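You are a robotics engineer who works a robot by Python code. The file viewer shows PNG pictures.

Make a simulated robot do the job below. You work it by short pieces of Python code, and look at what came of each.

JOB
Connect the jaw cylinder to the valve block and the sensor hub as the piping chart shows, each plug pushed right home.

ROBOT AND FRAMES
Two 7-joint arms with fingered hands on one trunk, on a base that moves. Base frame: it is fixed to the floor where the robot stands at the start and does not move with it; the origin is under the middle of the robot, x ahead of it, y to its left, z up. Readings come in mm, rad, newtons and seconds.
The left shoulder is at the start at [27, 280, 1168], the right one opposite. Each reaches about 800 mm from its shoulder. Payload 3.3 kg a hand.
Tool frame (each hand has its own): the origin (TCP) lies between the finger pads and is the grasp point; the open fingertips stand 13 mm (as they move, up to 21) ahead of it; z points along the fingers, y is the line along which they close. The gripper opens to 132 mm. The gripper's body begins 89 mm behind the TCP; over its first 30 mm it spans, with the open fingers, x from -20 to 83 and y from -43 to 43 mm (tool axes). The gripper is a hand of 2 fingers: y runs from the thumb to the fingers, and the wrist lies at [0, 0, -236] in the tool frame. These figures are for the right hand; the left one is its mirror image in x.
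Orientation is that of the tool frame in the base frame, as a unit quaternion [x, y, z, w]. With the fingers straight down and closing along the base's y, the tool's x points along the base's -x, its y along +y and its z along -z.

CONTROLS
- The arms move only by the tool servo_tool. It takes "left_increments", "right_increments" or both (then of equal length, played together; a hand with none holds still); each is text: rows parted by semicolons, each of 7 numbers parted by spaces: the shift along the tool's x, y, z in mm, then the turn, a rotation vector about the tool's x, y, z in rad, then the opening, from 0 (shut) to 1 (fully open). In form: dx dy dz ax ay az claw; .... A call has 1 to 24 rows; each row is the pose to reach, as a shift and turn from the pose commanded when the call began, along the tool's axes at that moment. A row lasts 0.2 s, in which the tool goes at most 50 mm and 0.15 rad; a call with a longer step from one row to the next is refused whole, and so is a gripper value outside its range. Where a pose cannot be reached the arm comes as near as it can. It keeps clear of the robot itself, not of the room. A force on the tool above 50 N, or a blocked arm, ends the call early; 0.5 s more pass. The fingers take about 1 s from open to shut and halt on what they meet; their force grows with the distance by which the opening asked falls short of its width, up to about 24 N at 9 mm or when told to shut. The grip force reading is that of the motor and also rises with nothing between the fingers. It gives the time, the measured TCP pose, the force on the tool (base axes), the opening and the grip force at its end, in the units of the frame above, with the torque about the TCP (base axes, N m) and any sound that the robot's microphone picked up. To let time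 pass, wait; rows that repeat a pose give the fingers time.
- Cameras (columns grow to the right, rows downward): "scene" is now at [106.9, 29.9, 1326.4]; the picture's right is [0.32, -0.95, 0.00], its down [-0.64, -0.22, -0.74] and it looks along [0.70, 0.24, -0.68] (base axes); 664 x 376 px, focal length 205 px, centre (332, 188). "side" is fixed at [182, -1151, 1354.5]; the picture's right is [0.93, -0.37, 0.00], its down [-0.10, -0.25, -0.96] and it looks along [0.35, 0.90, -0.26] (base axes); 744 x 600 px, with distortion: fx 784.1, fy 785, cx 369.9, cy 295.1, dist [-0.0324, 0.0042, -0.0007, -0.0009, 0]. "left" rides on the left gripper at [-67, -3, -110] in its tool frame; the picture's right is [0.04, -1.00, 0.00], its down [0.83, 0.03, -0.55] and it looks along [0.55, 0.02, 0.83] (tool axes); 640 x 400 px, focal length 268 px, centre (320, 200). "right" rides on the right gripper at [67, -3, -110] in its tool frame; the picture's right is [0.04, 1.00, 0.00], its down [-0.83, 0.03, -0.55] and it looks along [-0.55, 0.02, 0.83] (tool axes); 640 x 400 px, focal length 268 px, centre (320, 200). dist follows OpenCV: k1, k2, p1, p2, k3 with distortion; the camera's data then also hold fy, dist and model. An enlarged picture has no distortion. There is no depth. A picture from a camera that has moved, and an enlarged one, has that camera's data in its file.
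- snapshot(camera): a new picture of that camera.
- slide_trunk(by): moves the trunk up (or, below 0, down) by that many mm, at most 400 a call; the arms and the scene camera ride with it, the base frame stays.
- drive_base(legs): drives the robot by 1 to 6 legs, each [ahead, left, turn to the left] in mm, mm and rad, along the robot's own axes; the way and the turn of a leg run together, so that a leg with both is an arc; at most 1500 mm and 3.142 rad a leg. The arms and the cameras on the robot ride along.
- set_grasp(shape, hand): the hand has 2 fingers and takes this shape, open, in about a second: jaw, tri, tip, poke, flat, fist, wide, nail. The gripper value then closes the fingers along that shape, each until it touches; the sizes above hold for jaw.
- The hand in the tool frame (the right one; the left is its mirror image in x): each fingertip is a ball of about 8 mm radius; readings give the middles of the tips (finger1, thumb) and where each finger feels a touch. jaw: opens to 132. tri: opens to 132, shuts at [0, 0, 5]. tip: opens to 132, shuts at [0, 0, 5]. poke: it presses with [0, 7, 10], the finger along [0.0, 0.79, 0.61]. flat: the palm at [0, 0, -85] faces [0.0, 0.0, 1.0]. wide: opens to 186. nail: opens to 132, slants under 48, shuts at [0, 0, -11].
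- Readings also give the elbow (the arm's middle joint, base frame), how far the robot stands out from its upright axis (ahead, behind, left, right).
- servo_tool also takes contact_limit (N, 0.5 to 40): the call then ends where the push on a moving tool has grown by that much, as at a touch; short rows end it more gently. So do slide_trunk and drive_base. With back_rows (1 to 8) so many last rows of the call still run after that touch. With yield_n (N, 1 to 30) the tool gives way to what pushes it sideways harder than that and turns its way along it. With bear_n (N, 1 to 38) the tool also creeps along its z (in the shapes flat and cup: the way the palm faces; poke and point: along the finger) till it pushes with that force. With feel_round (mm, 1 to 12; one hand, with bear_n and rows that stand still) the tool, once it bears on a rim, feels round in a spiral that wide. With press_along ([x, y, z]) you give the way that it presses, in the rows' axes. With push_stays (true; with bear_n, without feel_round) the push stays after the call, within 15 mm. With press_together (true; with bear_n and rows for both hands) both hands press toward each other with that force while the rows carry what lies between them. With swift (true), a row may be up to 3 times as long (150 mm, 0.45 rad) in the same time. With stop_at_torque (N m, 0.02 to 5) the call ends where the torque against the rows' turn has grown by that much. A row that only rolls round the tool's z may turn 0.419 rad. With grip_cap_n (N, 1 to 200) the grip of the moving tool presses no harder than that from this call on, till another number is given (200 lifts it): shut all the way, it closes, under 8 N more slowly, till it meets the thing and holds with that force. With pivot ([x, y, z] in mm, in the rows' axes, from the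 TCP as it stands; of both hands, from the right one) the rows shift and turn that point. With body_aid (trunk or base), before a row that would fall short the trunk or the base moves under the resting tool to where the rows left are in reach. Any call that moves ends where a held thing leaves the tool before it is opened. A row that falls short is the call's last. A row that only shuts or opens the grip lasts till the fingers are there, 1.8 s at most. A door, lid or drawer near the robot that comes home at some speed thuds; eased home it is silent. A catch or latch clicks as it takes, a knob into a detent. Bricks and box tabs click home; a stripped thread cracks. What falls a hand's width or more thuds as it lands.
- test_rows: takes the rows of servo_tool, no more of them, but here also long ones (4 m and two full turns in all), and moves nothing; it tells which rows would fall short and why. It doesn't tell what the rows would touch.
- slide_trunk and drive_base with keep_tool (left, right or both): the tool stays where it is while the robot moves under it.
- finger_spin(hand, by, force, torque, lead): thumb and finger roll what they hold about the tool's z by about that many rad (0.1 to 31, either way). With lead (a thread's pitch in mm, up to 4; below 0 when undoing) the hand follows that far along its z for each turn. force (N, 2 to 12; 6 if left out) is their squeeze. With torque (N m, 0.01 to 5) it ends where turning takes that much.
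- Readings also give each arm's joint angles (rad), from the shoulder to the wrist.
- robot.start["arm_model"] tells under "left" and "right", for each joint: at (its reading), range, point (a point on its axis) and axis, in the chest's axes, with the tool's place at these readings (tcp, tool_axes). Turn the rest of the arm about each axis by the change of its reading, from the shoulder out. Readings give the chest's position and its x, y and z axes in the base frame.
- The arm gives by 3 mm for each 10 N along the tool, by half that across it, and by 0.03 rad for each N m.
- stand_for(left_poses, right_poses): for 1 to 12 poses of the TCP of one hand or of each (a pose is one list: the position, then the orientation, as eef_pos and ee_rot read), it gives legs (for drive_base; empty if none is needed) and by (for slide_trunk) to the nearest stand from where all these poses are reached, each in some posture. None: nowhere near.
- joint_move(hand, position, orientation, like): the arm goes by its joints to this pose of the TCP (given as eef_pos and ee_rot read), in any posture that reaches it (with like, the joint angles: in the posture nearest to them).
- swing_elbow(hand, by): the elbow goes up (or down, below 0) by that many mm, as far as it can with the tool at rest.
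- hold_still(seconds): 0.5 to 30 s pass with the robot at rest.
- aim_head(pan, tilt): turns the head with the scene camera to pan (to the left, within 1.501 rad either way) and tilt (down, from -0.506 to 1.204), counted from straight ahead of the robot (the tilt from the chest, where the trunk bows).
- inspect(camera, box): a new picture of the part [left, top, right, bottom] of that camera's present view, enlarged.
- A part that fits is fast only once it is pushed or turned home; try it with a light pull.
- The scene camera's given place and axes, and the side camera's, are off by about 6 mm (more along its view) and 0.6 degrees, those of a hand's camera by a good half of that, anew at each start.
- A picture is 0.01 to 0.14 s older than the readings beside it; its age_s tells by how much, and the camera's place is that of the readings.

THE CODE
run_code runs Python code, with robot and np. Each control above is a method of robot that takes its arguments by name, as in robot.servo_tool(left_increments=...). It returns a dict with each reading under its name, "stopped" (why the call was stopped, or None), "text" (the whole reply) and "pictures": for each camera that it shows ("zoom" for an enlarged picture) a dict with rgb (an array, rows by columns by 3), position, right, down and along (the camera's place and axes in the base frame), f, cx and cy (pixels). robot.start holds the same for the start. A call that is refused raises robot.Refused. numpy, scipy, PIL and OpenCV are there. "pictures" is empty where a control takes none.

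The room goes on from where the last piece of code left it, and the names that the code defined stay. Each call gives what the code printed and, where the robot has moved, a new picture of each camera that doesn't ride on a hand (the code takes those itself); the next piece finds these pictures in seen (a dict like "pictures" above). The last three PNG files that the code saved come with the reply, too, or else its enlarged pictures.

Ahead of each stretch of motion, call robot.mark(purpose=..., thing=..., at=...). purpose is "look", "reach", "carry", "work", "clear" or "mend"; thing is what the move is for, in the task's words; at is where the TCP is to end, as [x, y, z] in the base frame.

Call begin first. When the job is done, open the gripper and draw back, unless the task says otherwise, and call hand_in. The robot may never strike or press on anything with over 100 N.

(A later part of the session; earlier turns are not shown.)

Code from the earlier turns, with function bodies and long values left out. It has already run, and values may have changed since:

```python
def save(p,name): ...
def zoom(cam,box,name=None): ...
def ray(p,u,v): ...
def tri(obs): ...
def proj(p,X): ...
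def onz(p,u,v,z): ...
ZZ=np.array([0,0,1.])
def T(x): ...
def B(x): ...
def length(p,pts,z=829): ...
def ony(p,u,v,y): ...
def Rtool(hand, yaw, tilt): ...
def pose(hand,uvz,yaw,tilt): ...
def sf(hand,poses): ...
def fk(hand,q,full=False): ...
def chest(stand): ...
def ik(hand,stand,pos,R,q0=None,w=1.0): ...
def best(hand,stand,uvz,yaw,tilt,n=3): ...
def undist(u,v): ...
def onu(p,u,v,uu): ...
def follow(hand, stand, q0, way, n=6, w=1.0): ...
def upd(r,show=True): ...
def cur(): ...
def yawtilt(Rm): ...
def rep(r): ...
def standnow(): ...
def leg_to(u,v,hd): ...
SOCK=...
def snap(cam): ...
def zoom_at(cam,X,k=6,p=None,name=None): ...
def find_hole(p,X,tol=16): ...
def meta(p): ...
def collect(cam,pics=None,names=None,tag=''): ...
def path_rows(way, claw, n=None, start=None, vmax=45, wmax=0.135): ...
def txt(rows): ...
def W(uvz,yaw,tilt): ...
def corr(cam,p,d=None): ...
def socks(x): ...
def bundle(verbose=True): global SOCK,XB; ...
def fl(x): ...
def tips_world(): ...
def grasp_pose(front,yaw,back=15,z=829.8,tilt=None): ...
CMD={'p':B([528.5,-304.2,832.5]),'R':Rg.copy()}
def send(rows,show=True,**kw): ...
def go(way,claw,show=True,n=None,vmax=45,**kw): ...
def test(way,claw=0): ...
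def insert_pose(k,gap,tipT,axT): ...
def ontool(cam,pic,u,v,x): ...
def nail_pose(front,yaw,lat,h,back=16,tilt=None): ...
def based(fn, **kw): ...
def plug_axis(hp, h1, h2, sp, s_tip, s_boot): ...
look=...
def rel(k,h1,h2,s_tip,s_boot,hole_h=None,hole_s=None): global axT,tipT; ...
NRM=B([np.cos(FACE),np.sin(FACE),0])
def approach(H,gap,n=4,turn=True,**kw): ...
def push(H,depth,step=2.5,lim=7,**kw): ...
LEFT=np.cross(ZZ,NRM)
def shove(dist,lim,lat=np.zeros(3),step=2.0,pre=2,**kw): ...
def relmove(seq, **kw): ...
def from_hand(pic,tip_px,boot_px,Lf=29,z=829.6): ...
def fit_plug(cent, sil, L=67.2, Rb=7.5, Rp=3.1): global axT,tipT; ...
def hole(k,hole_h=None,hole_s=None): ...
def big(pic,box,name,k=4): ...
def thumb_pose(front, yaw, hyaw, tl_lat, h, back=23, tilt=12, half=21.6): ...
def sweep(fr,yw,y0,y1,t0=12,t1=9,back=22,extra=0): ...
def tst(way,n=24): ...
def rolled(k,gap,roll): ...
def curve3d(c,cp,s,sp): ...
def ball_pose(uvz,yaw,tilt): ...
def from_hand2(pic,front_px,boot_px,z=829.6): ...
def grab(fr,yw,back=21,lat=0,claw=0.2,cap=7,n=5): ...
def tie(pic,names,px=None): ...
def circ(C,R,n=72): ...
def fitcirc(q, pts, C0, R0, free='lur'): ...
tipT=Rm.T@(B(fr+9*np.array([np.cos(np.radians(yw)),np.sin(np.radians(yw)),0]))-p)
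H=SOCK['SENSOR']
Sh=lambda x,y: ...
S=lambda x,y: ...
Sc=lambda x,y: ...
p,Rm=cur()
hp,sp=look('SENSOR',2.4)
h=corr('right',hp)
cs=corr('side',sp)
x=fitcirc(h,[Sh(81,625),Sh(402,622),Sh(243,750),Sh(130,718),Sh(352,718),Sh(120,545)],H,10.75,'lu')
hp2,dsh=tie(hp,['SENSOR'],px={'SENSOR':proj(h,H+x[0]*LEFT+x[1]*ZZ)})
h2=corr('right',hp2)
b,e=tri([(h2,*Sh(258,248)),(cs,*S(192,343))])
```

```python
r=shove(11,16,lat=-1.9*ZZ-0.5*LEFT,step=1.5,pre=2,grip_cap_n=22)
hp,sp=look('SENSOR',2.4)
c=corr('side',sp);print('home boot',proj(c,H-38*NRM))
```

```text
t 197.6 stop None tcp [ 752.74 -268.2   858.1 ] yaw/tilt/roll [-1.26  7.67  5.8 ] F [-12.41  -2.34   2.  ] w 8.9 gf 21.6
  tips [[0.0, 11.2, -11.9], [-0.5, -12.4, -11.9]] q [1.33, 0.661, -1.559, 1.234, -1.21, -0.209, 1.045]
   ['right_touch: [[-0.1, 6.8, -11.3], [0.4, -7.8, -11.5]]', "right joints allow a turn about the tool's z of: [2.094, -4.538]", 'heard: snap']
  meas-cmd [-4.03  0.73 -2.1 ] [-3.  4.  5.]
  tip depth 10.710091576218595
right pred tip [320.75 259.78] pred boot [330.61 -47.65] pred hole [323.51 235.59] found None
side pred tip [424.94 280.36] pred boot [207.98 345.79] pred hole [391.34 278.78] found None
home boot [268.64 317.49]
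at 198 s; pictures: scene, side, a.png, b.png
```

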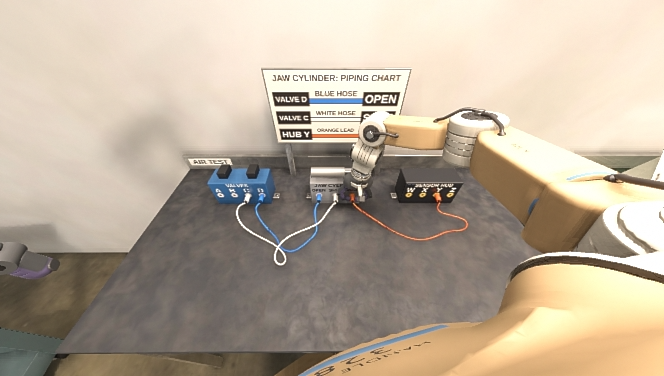

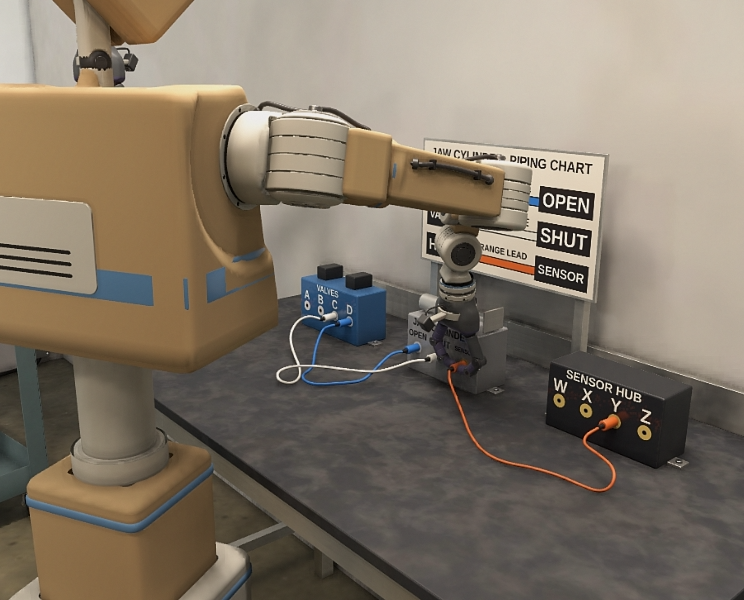

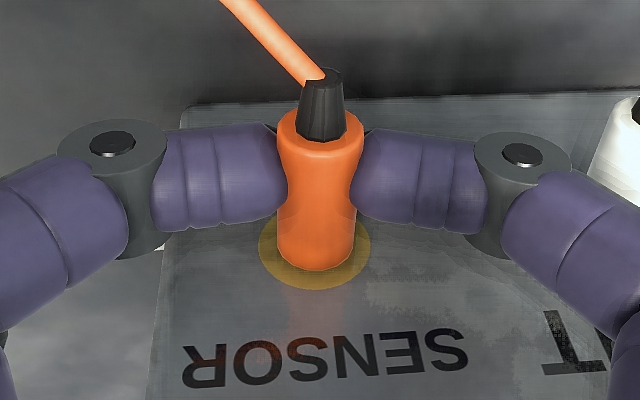

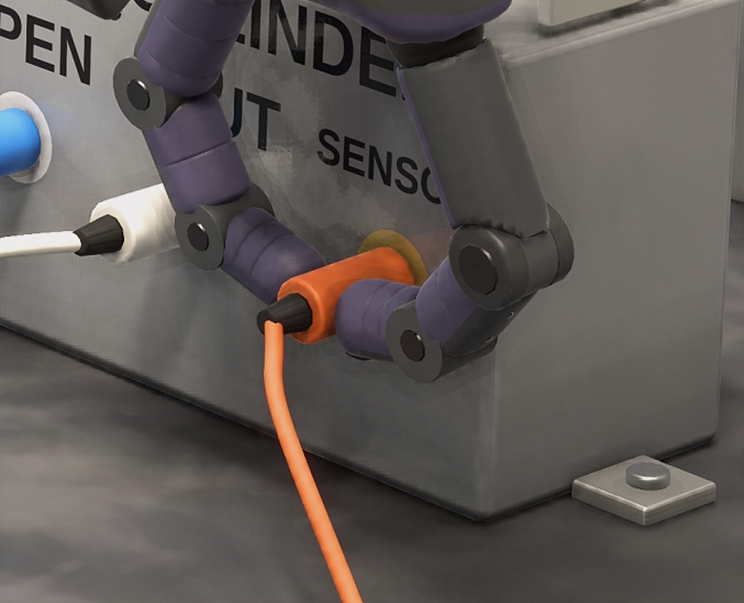

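```python
p,Rm=cur();p0=p.copy()
robot.mark(purpose='work',thing='orange plug in SENSOR (light pull check)',at=fl(p-1*NRM))
r=relmove([(-4,-0.3,0.3,0),(-8,-0.5,0.6,0),(-8,-0.5,0.6,0)])
print('moved',T(cur()[0]-p0))
s3=zoom_at('side',H-20*NRM,8,name='b.png');print(proj(corr('side',s3),H-38*NRM))
hp=zoom('right',[160,100,520,325],'a.png')
p,Rm=CMD['p'],CMD['R']
up=(p+1.2*NRM-28*Rm[:,2],Rm)
way=[up,W((715,-280,915),-1,10),W((640,-310,935),5,12)]
tst(way,12)
```

```text
t 198.7 stop None tcp [ 753.05 -269.15  859.6 ] yaw/tilt/roll [-1.33  8.07  6.1 ] F [ 4.43 -0.02  0.  ] w 8.5 gf 21.6
  tips [[-0.2, 12.6, -11.3], [-0.5, -12.4, -11.9]] q [1.328, 0.677, -1.55, 1.274, -1.216, -0.223, 1.07]
   ['right_touch: [[-0.6, 6.7, -10.6], [-0.5, -8.0, -11.3]]', "right joints allow a turn about the tool's z of: [2.094, -4.538]"]
  meas-cmd [ 4.28  0.19 -1.2 ] [ 2. -3.  3.]
moved [ 0.31 -0.95  1.5 ]
[300.34 317.49]
every row is in reach
at 199 s; pictures: scene, side, b.png, a.png
```

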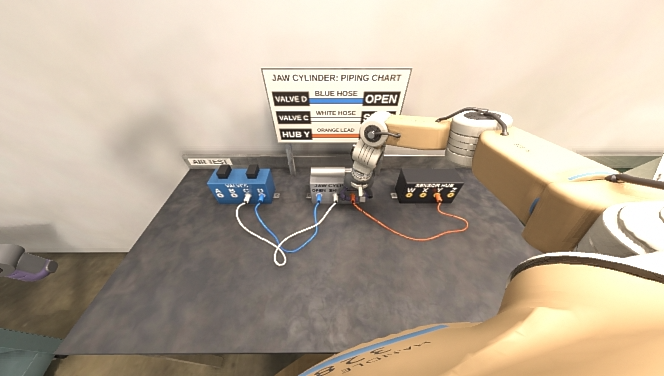

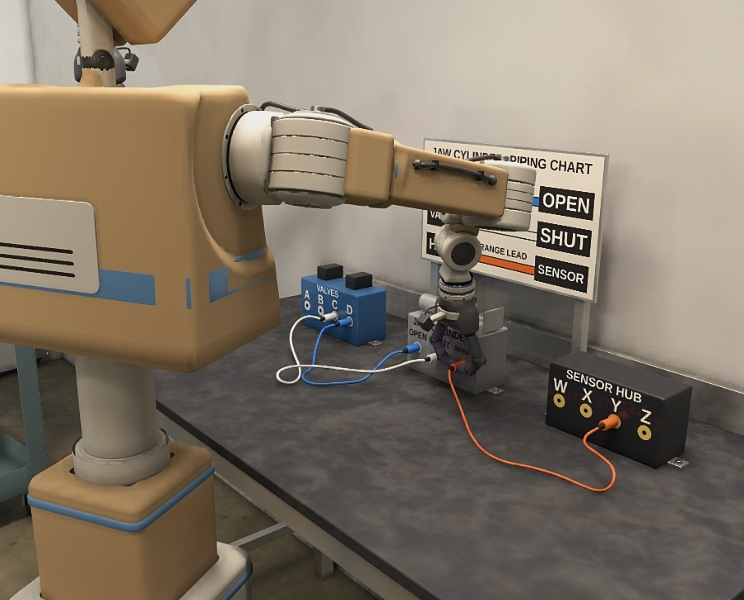

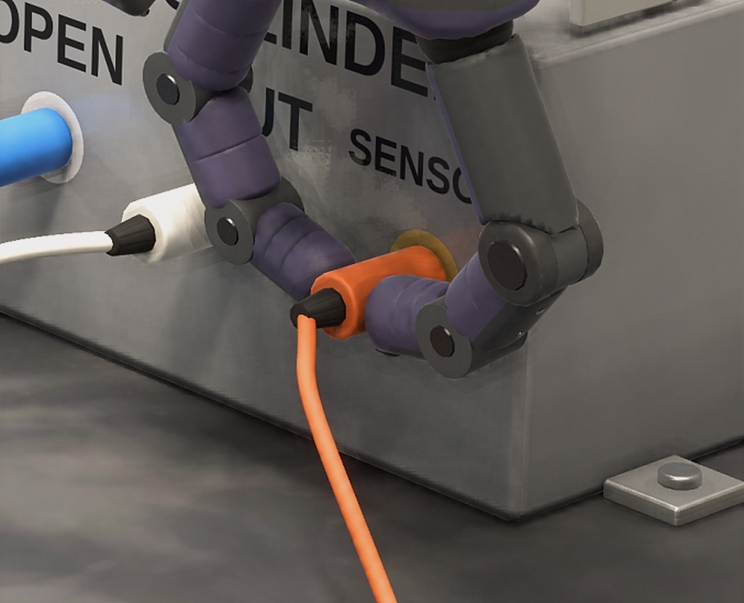

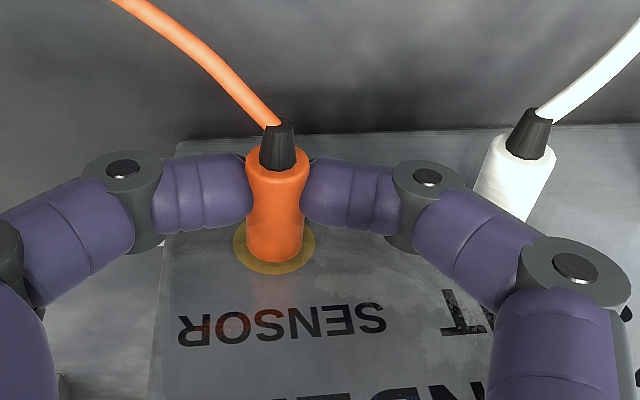

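```python
way=[up,W((712,-280,912),0,10),W((590,-340,935),15,10)]
ok=tst(way,12)
robot.mark(purpose='clear',thing='orange plug in SENSOR',at=fl(way[-1][0]))
r=relmove([(1.2,0,0,0.11),(1.2,0,0,0.165)])
r=go([up],0.17,n=4,contact_limit=8)
if ok and not r['stopped']:
    rows=path_rows(way[1:],0.17,n=10,start=(CMD['p'],CMD['R']))
    rows[:,6]=np.interp(np.arange(10),[0,3,9],[0.17,0.2,1.0])
    r=send(rows)
v1=zoom_at('side',(SOCK['C']+SOCK['D'])/2-20*NRM,7,name='a.png')
v2=zoom_at('side',SOCK['SHUT']-20*NRM,6,name='b.png')
v3=zoom_at('side',SOCK['Y']-20*NRM,7,name='c.png')
```

```text
every row is in reach
t 199.8 stop None tcp [ 751.92 -268.76  859.7 ] yaw/tilt/roll [-1.24  7.92  5.88] F [ 0.13  0.06 -1.  ] w 22.0 gf 0.0
  tips [[-0.1, 18.3, -10.8], [0.3, -20.6, -12.3]] q [1.328, 0.675, -1.55, 1.267, -1.218, -0.22, 1.065]
   ["right joints allow a turn about the tool's z of: [2.094, -4.538]"]
  meas-cmd [ 1.95  0.59 -1.1 ] [-2.  0.  4.]
t 201.4 stop None tcp [ 748.65 -271.56  888.1 ] yaw/tilt/roll [-1.24  7.92  5.88] F [-0.79  0.16 -0.1 ] w 22.3 gf 0.2
  tips [[-0.1, 18.3, -10.8], [0.0, -19.2, -11.4]] q [1.375, 0.71, -1.518, 1.351, -1.299, -0.215, 1.119]
   ["right joints allow a turn about the tool's z of: [1.92, -4.538]"]
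  meas-cmd [ 2.59  0.59 -0.29] [-2.  0.  4.]
t 203.9 stop None tcp [ 591.38 -338.91  933.4 ] yaw/tilt/roll [15.2  10.24 -0.25] F [0.45 0.69 0.  ] w 128.6 gf 0.0
  tips [[-0.2, 74.7, 5.2], [-0.2, -74.5, 4.8]] q [1.803, 0.902, -2.039, 2.365, -1.285, -0.288, 1.639]
   ["right joints allow a turn about the tool's z of: [1.396, -4.538]"]
  meas-cmd [ 1.38  1.09 -1.6 ] [-3. -5.  4.]
at 204 s; pictures: scene, side, a.png, b.png, c.png
```

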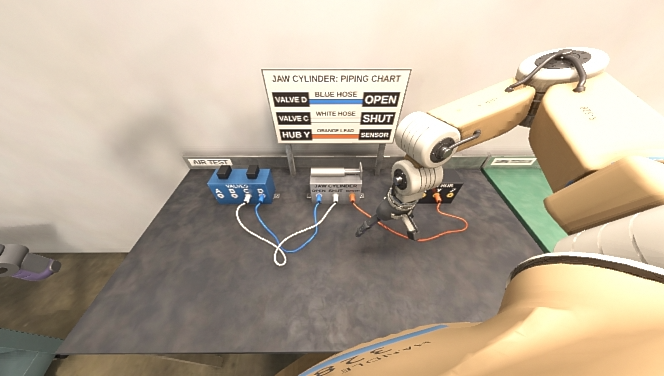

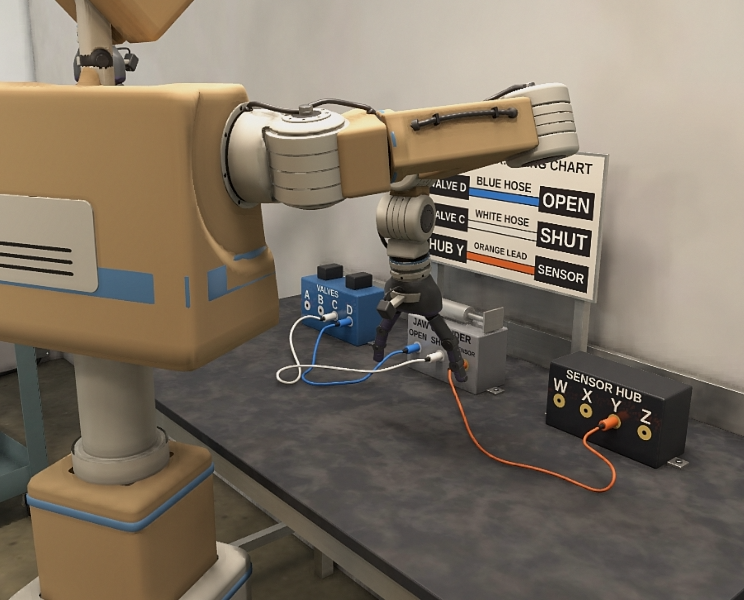

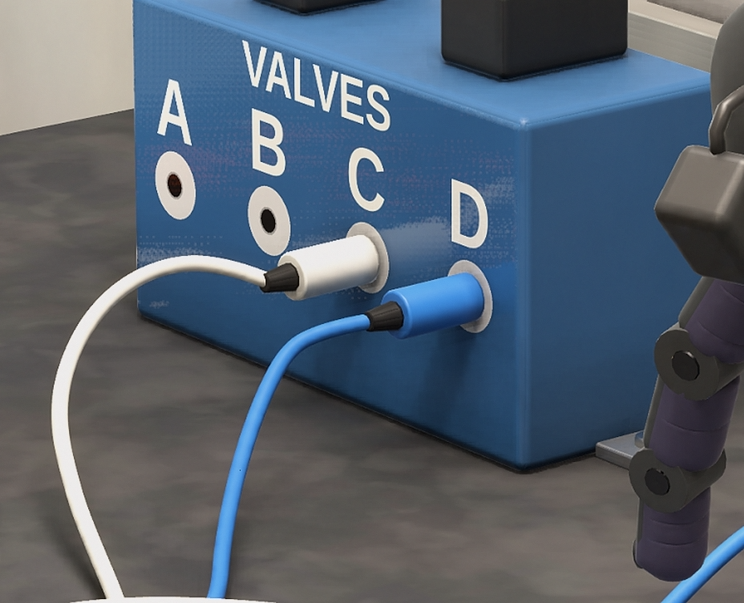

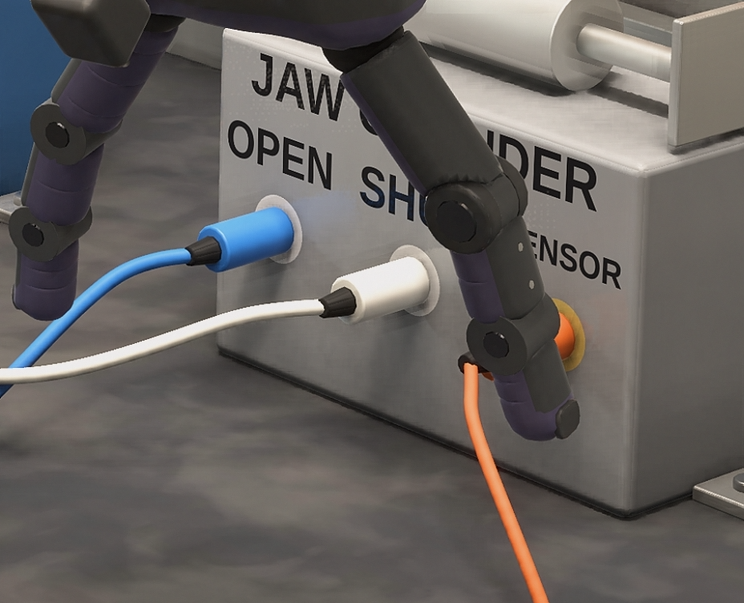

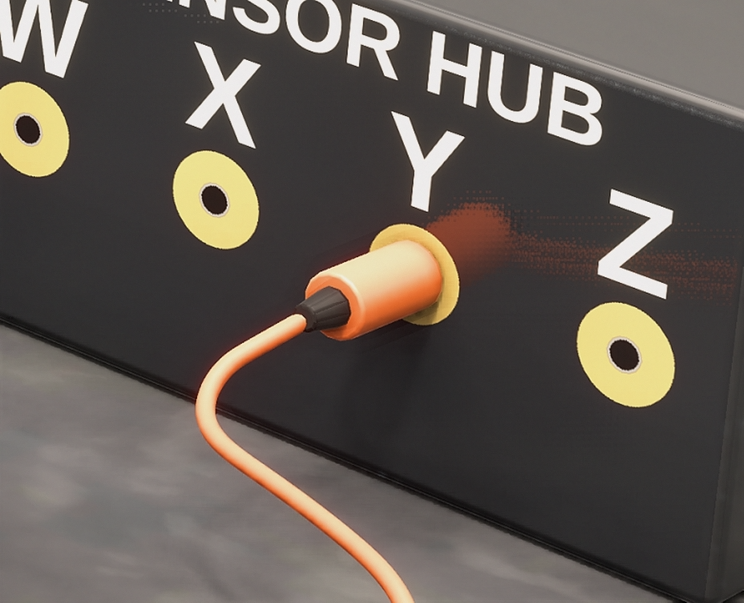

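```python
def standout(pic,k,px):
    o,d=ray(corr('side',pic),*px);t=((SOCK[k]-o)@LEFT)/(d@LEFT);X=o+t*d-SOCK[k];print(k,'boot end out %.1f up %.1f'%(-X@NRM,X[2]))
standout(v1,'C',(266,283));standout(v1,'D',(371,320));standout(v2,'OPEN',(191,256));standout(v2,'SHUT',(324,306));standout(v2,'SENSOR',(468,364));standout(v3,'Y',(305,317))
z=zoom('scene',[230,55,440,215],'a.png')
z2=zoom_at('right',SOCK['SHUT']-20*NRM,3,name='b.png')
z3=zoom('scene',[190,150,490,290],'c.png')
```

```text
C boot end out 37.3 up -0.7
D boot end out 35.9 up -0.1
OPEN boot end out 36.0 up -0.7
SHUT boot end out 36.8 up 0.4
SENSOR boot end out 36.8 up -0.1
Y boot end out 39.1 up 1.8
at 204 s; pictures: a.png, b.png, c.png
```

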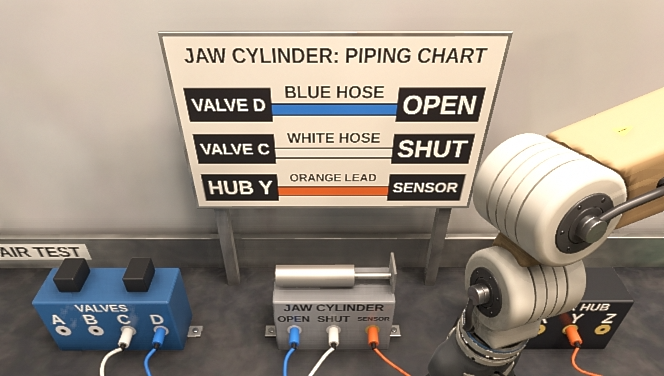

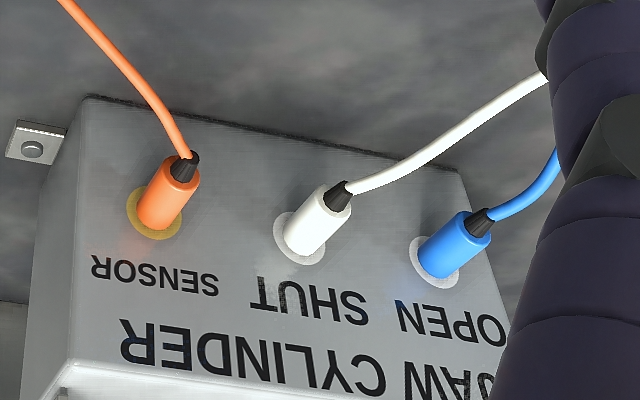

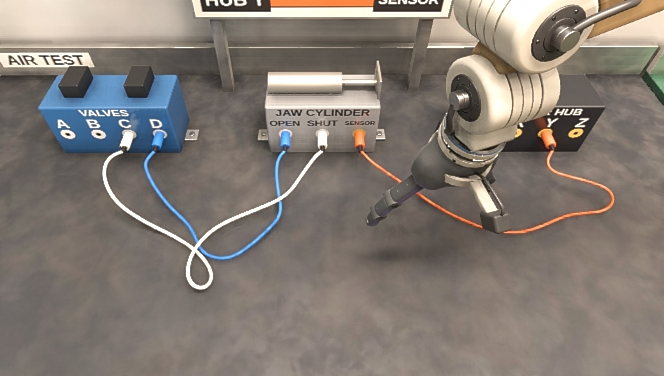

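```python
y1=zoom_at('side',SOCK['Y']-15*NRM,8,name='x.png')
cy=corr('side',y1);u,v=proj(cy,SOCK['Y']-15*NRM);print(u,v)
big(y1,[260,210,480,370],'a.png',4)
y2=zoom_at('scene',SOCK['Y']-15*NRM,6,name='x.png');print(proj(corr('scene',y2),SOCK['Y']))
big(y2,[280,140,420,250],'b.png',6)
y3=zoom_at('side',SOCK['SENSOR']-15*NRM,8,name='x.png')
big(y3,[260,210,480,370],'c.png',4)
import os;os.remove('x.png')
```

```text
360.0275268892342 305.07386864966554
[330.83 179.35]
at 204 s; pictures: a.png, b.png, c.png
```

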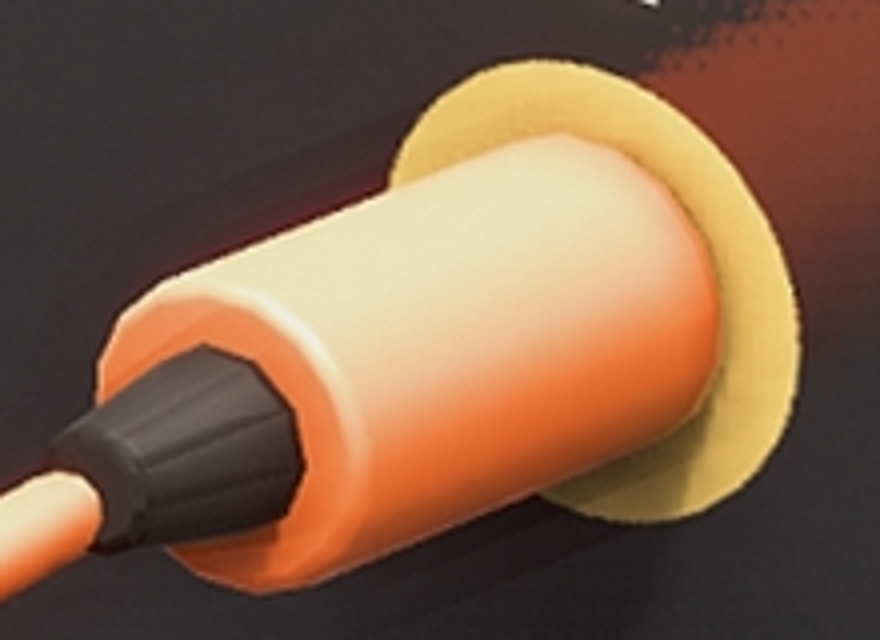

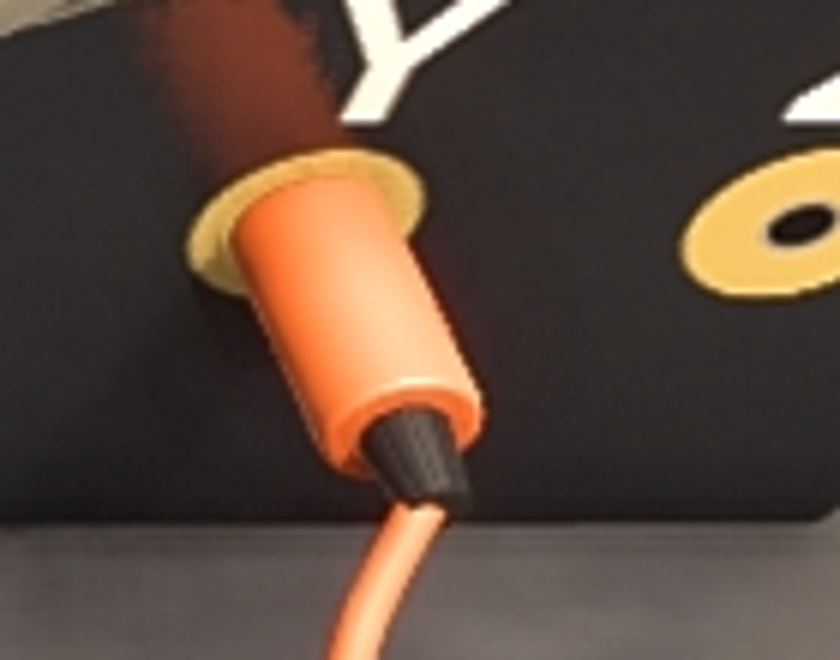

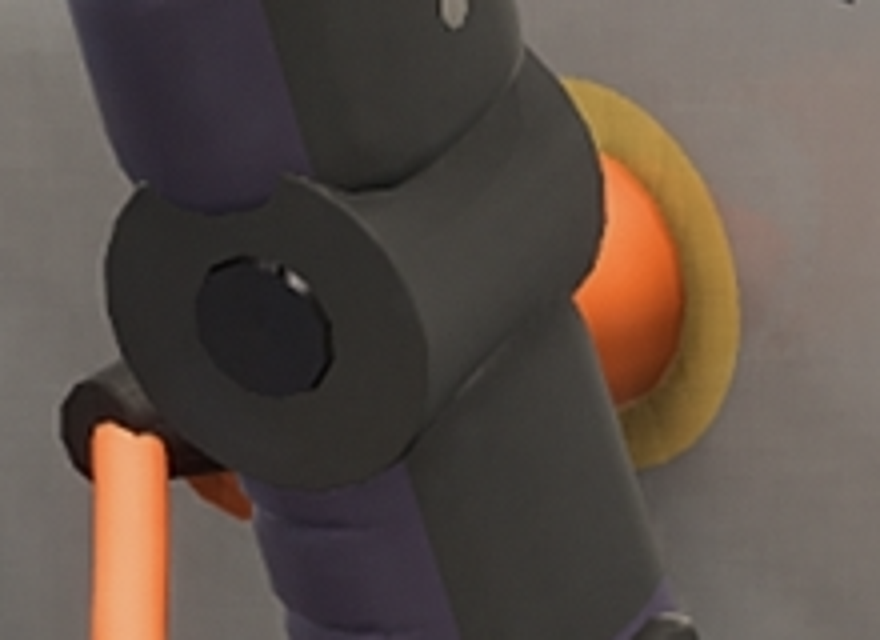

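```python
S=lambda x,y:(260+x/4,210+y/4)
cy=corr('side',y1)
x=fitcirc(cy,[S(390,188),S(440,95),S(545,59),S(660,98),S(760,205),S(801,350),S(760,475),S(650,523),S(545,497)],SOCK['Y'],11,'lur');C=SOCK['Y']+x[0]*LEFT+x[1]*ZZ
body=[S(562,132),S(622,152),S(682,205),S(713,265),S(721,345),S(700,410)]
fitcirc(cy,body,C,7.35,'a');fitcirc(cy,body,C,7.35,'au')
cs=corr('side',y3)
x=fitcirc(cs,[S(567,77),S(640,108),S(705,185),S(739,310),S(712,420),S(642,468)],SOCK['SENSOR'],11,'lur');C2=SOCK['SENSOR']+x[0]*LEFT+x[1]*ZZ
body=[S(603,153),S(650,195),S(683,275),S(678,345),S(640,397)]
fitcirc(cs,body,C2,7.35,'a');fitcirc(cs,body,C2,7.35,'au')
Sc=lambda x,y:(280+x/6,140+y/6);cc=corr('scene',y2)
x=fitcirc(cc,[Sc(186,250),Sc(230,185),Sc(340,148),Sc(425,195),Sc(410,235),Sc(245,295)],SOCK['Y'],11,'lur');C3=SOCK['Y']+x[0]*LEFT+x[1]*ZZ
fitcirc(cc,[Sc(232,235),Sc(265,198),Sc(325,175),Sc(375,185)],C3,7.35,'a')
q=dict(cc);q['position']=cc['position']-(C3-SOCK['Y']);q2=dict(cy);q2['position']=cy['position']-(C-SOCK['Y'])
b,e=tri([(q,*Sc(433,497)),(q2,*S(92,492))]);print(T(b-SOCK['Y']),e)
```

```text
{'l': np.float64(-0.13), 'u': np.float64(0.16), 'r': np.float64(0.0)} [-0.01  0.1   0.02 -0.08 -0.08  0.03  0.15 -0.04 -0.09]
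{'a': np.float64(-0.28)} [ 0.3   0.19  0.07 -0.1  -0.27 -0.07]
{'a': np.float64(-0.56), 'u': np.float64(0.33)} [ 0.07  0.02  0.02 -0.05 -0.1   0.17]
{'l': np.float64(-0.23), 'u': np.float64(0.17), 'r': np.float64(-0.04)} [ 0.03 -0.05  0.01  0.02 -0.01 -0.  ]
{'a': np.float64(-0.42)} [ 0.03  0.05  0.04 -0.12 -0.1 ]
{'a': np.float64(-0.46), 'u': np.float64(0.1)} [-0.05  0.01  0.06 -0.05 -0.01]
{'l': np.float64(0.62), 'u': np.float64(1.92), 'r': np.float64(0.18)} [ 0.16 -0.   -0.09  0.02  0.09 -0.16]
{'a': np.float64(-0.4)} [-0.16 -0.25  0.26  0.23]
[-36.88   1.76   0.6 ] [0.45 0.45]
at 204 s; pictures: none, as the robot has not moved
```

Request:
hand_in()

```text
Handed in.
```

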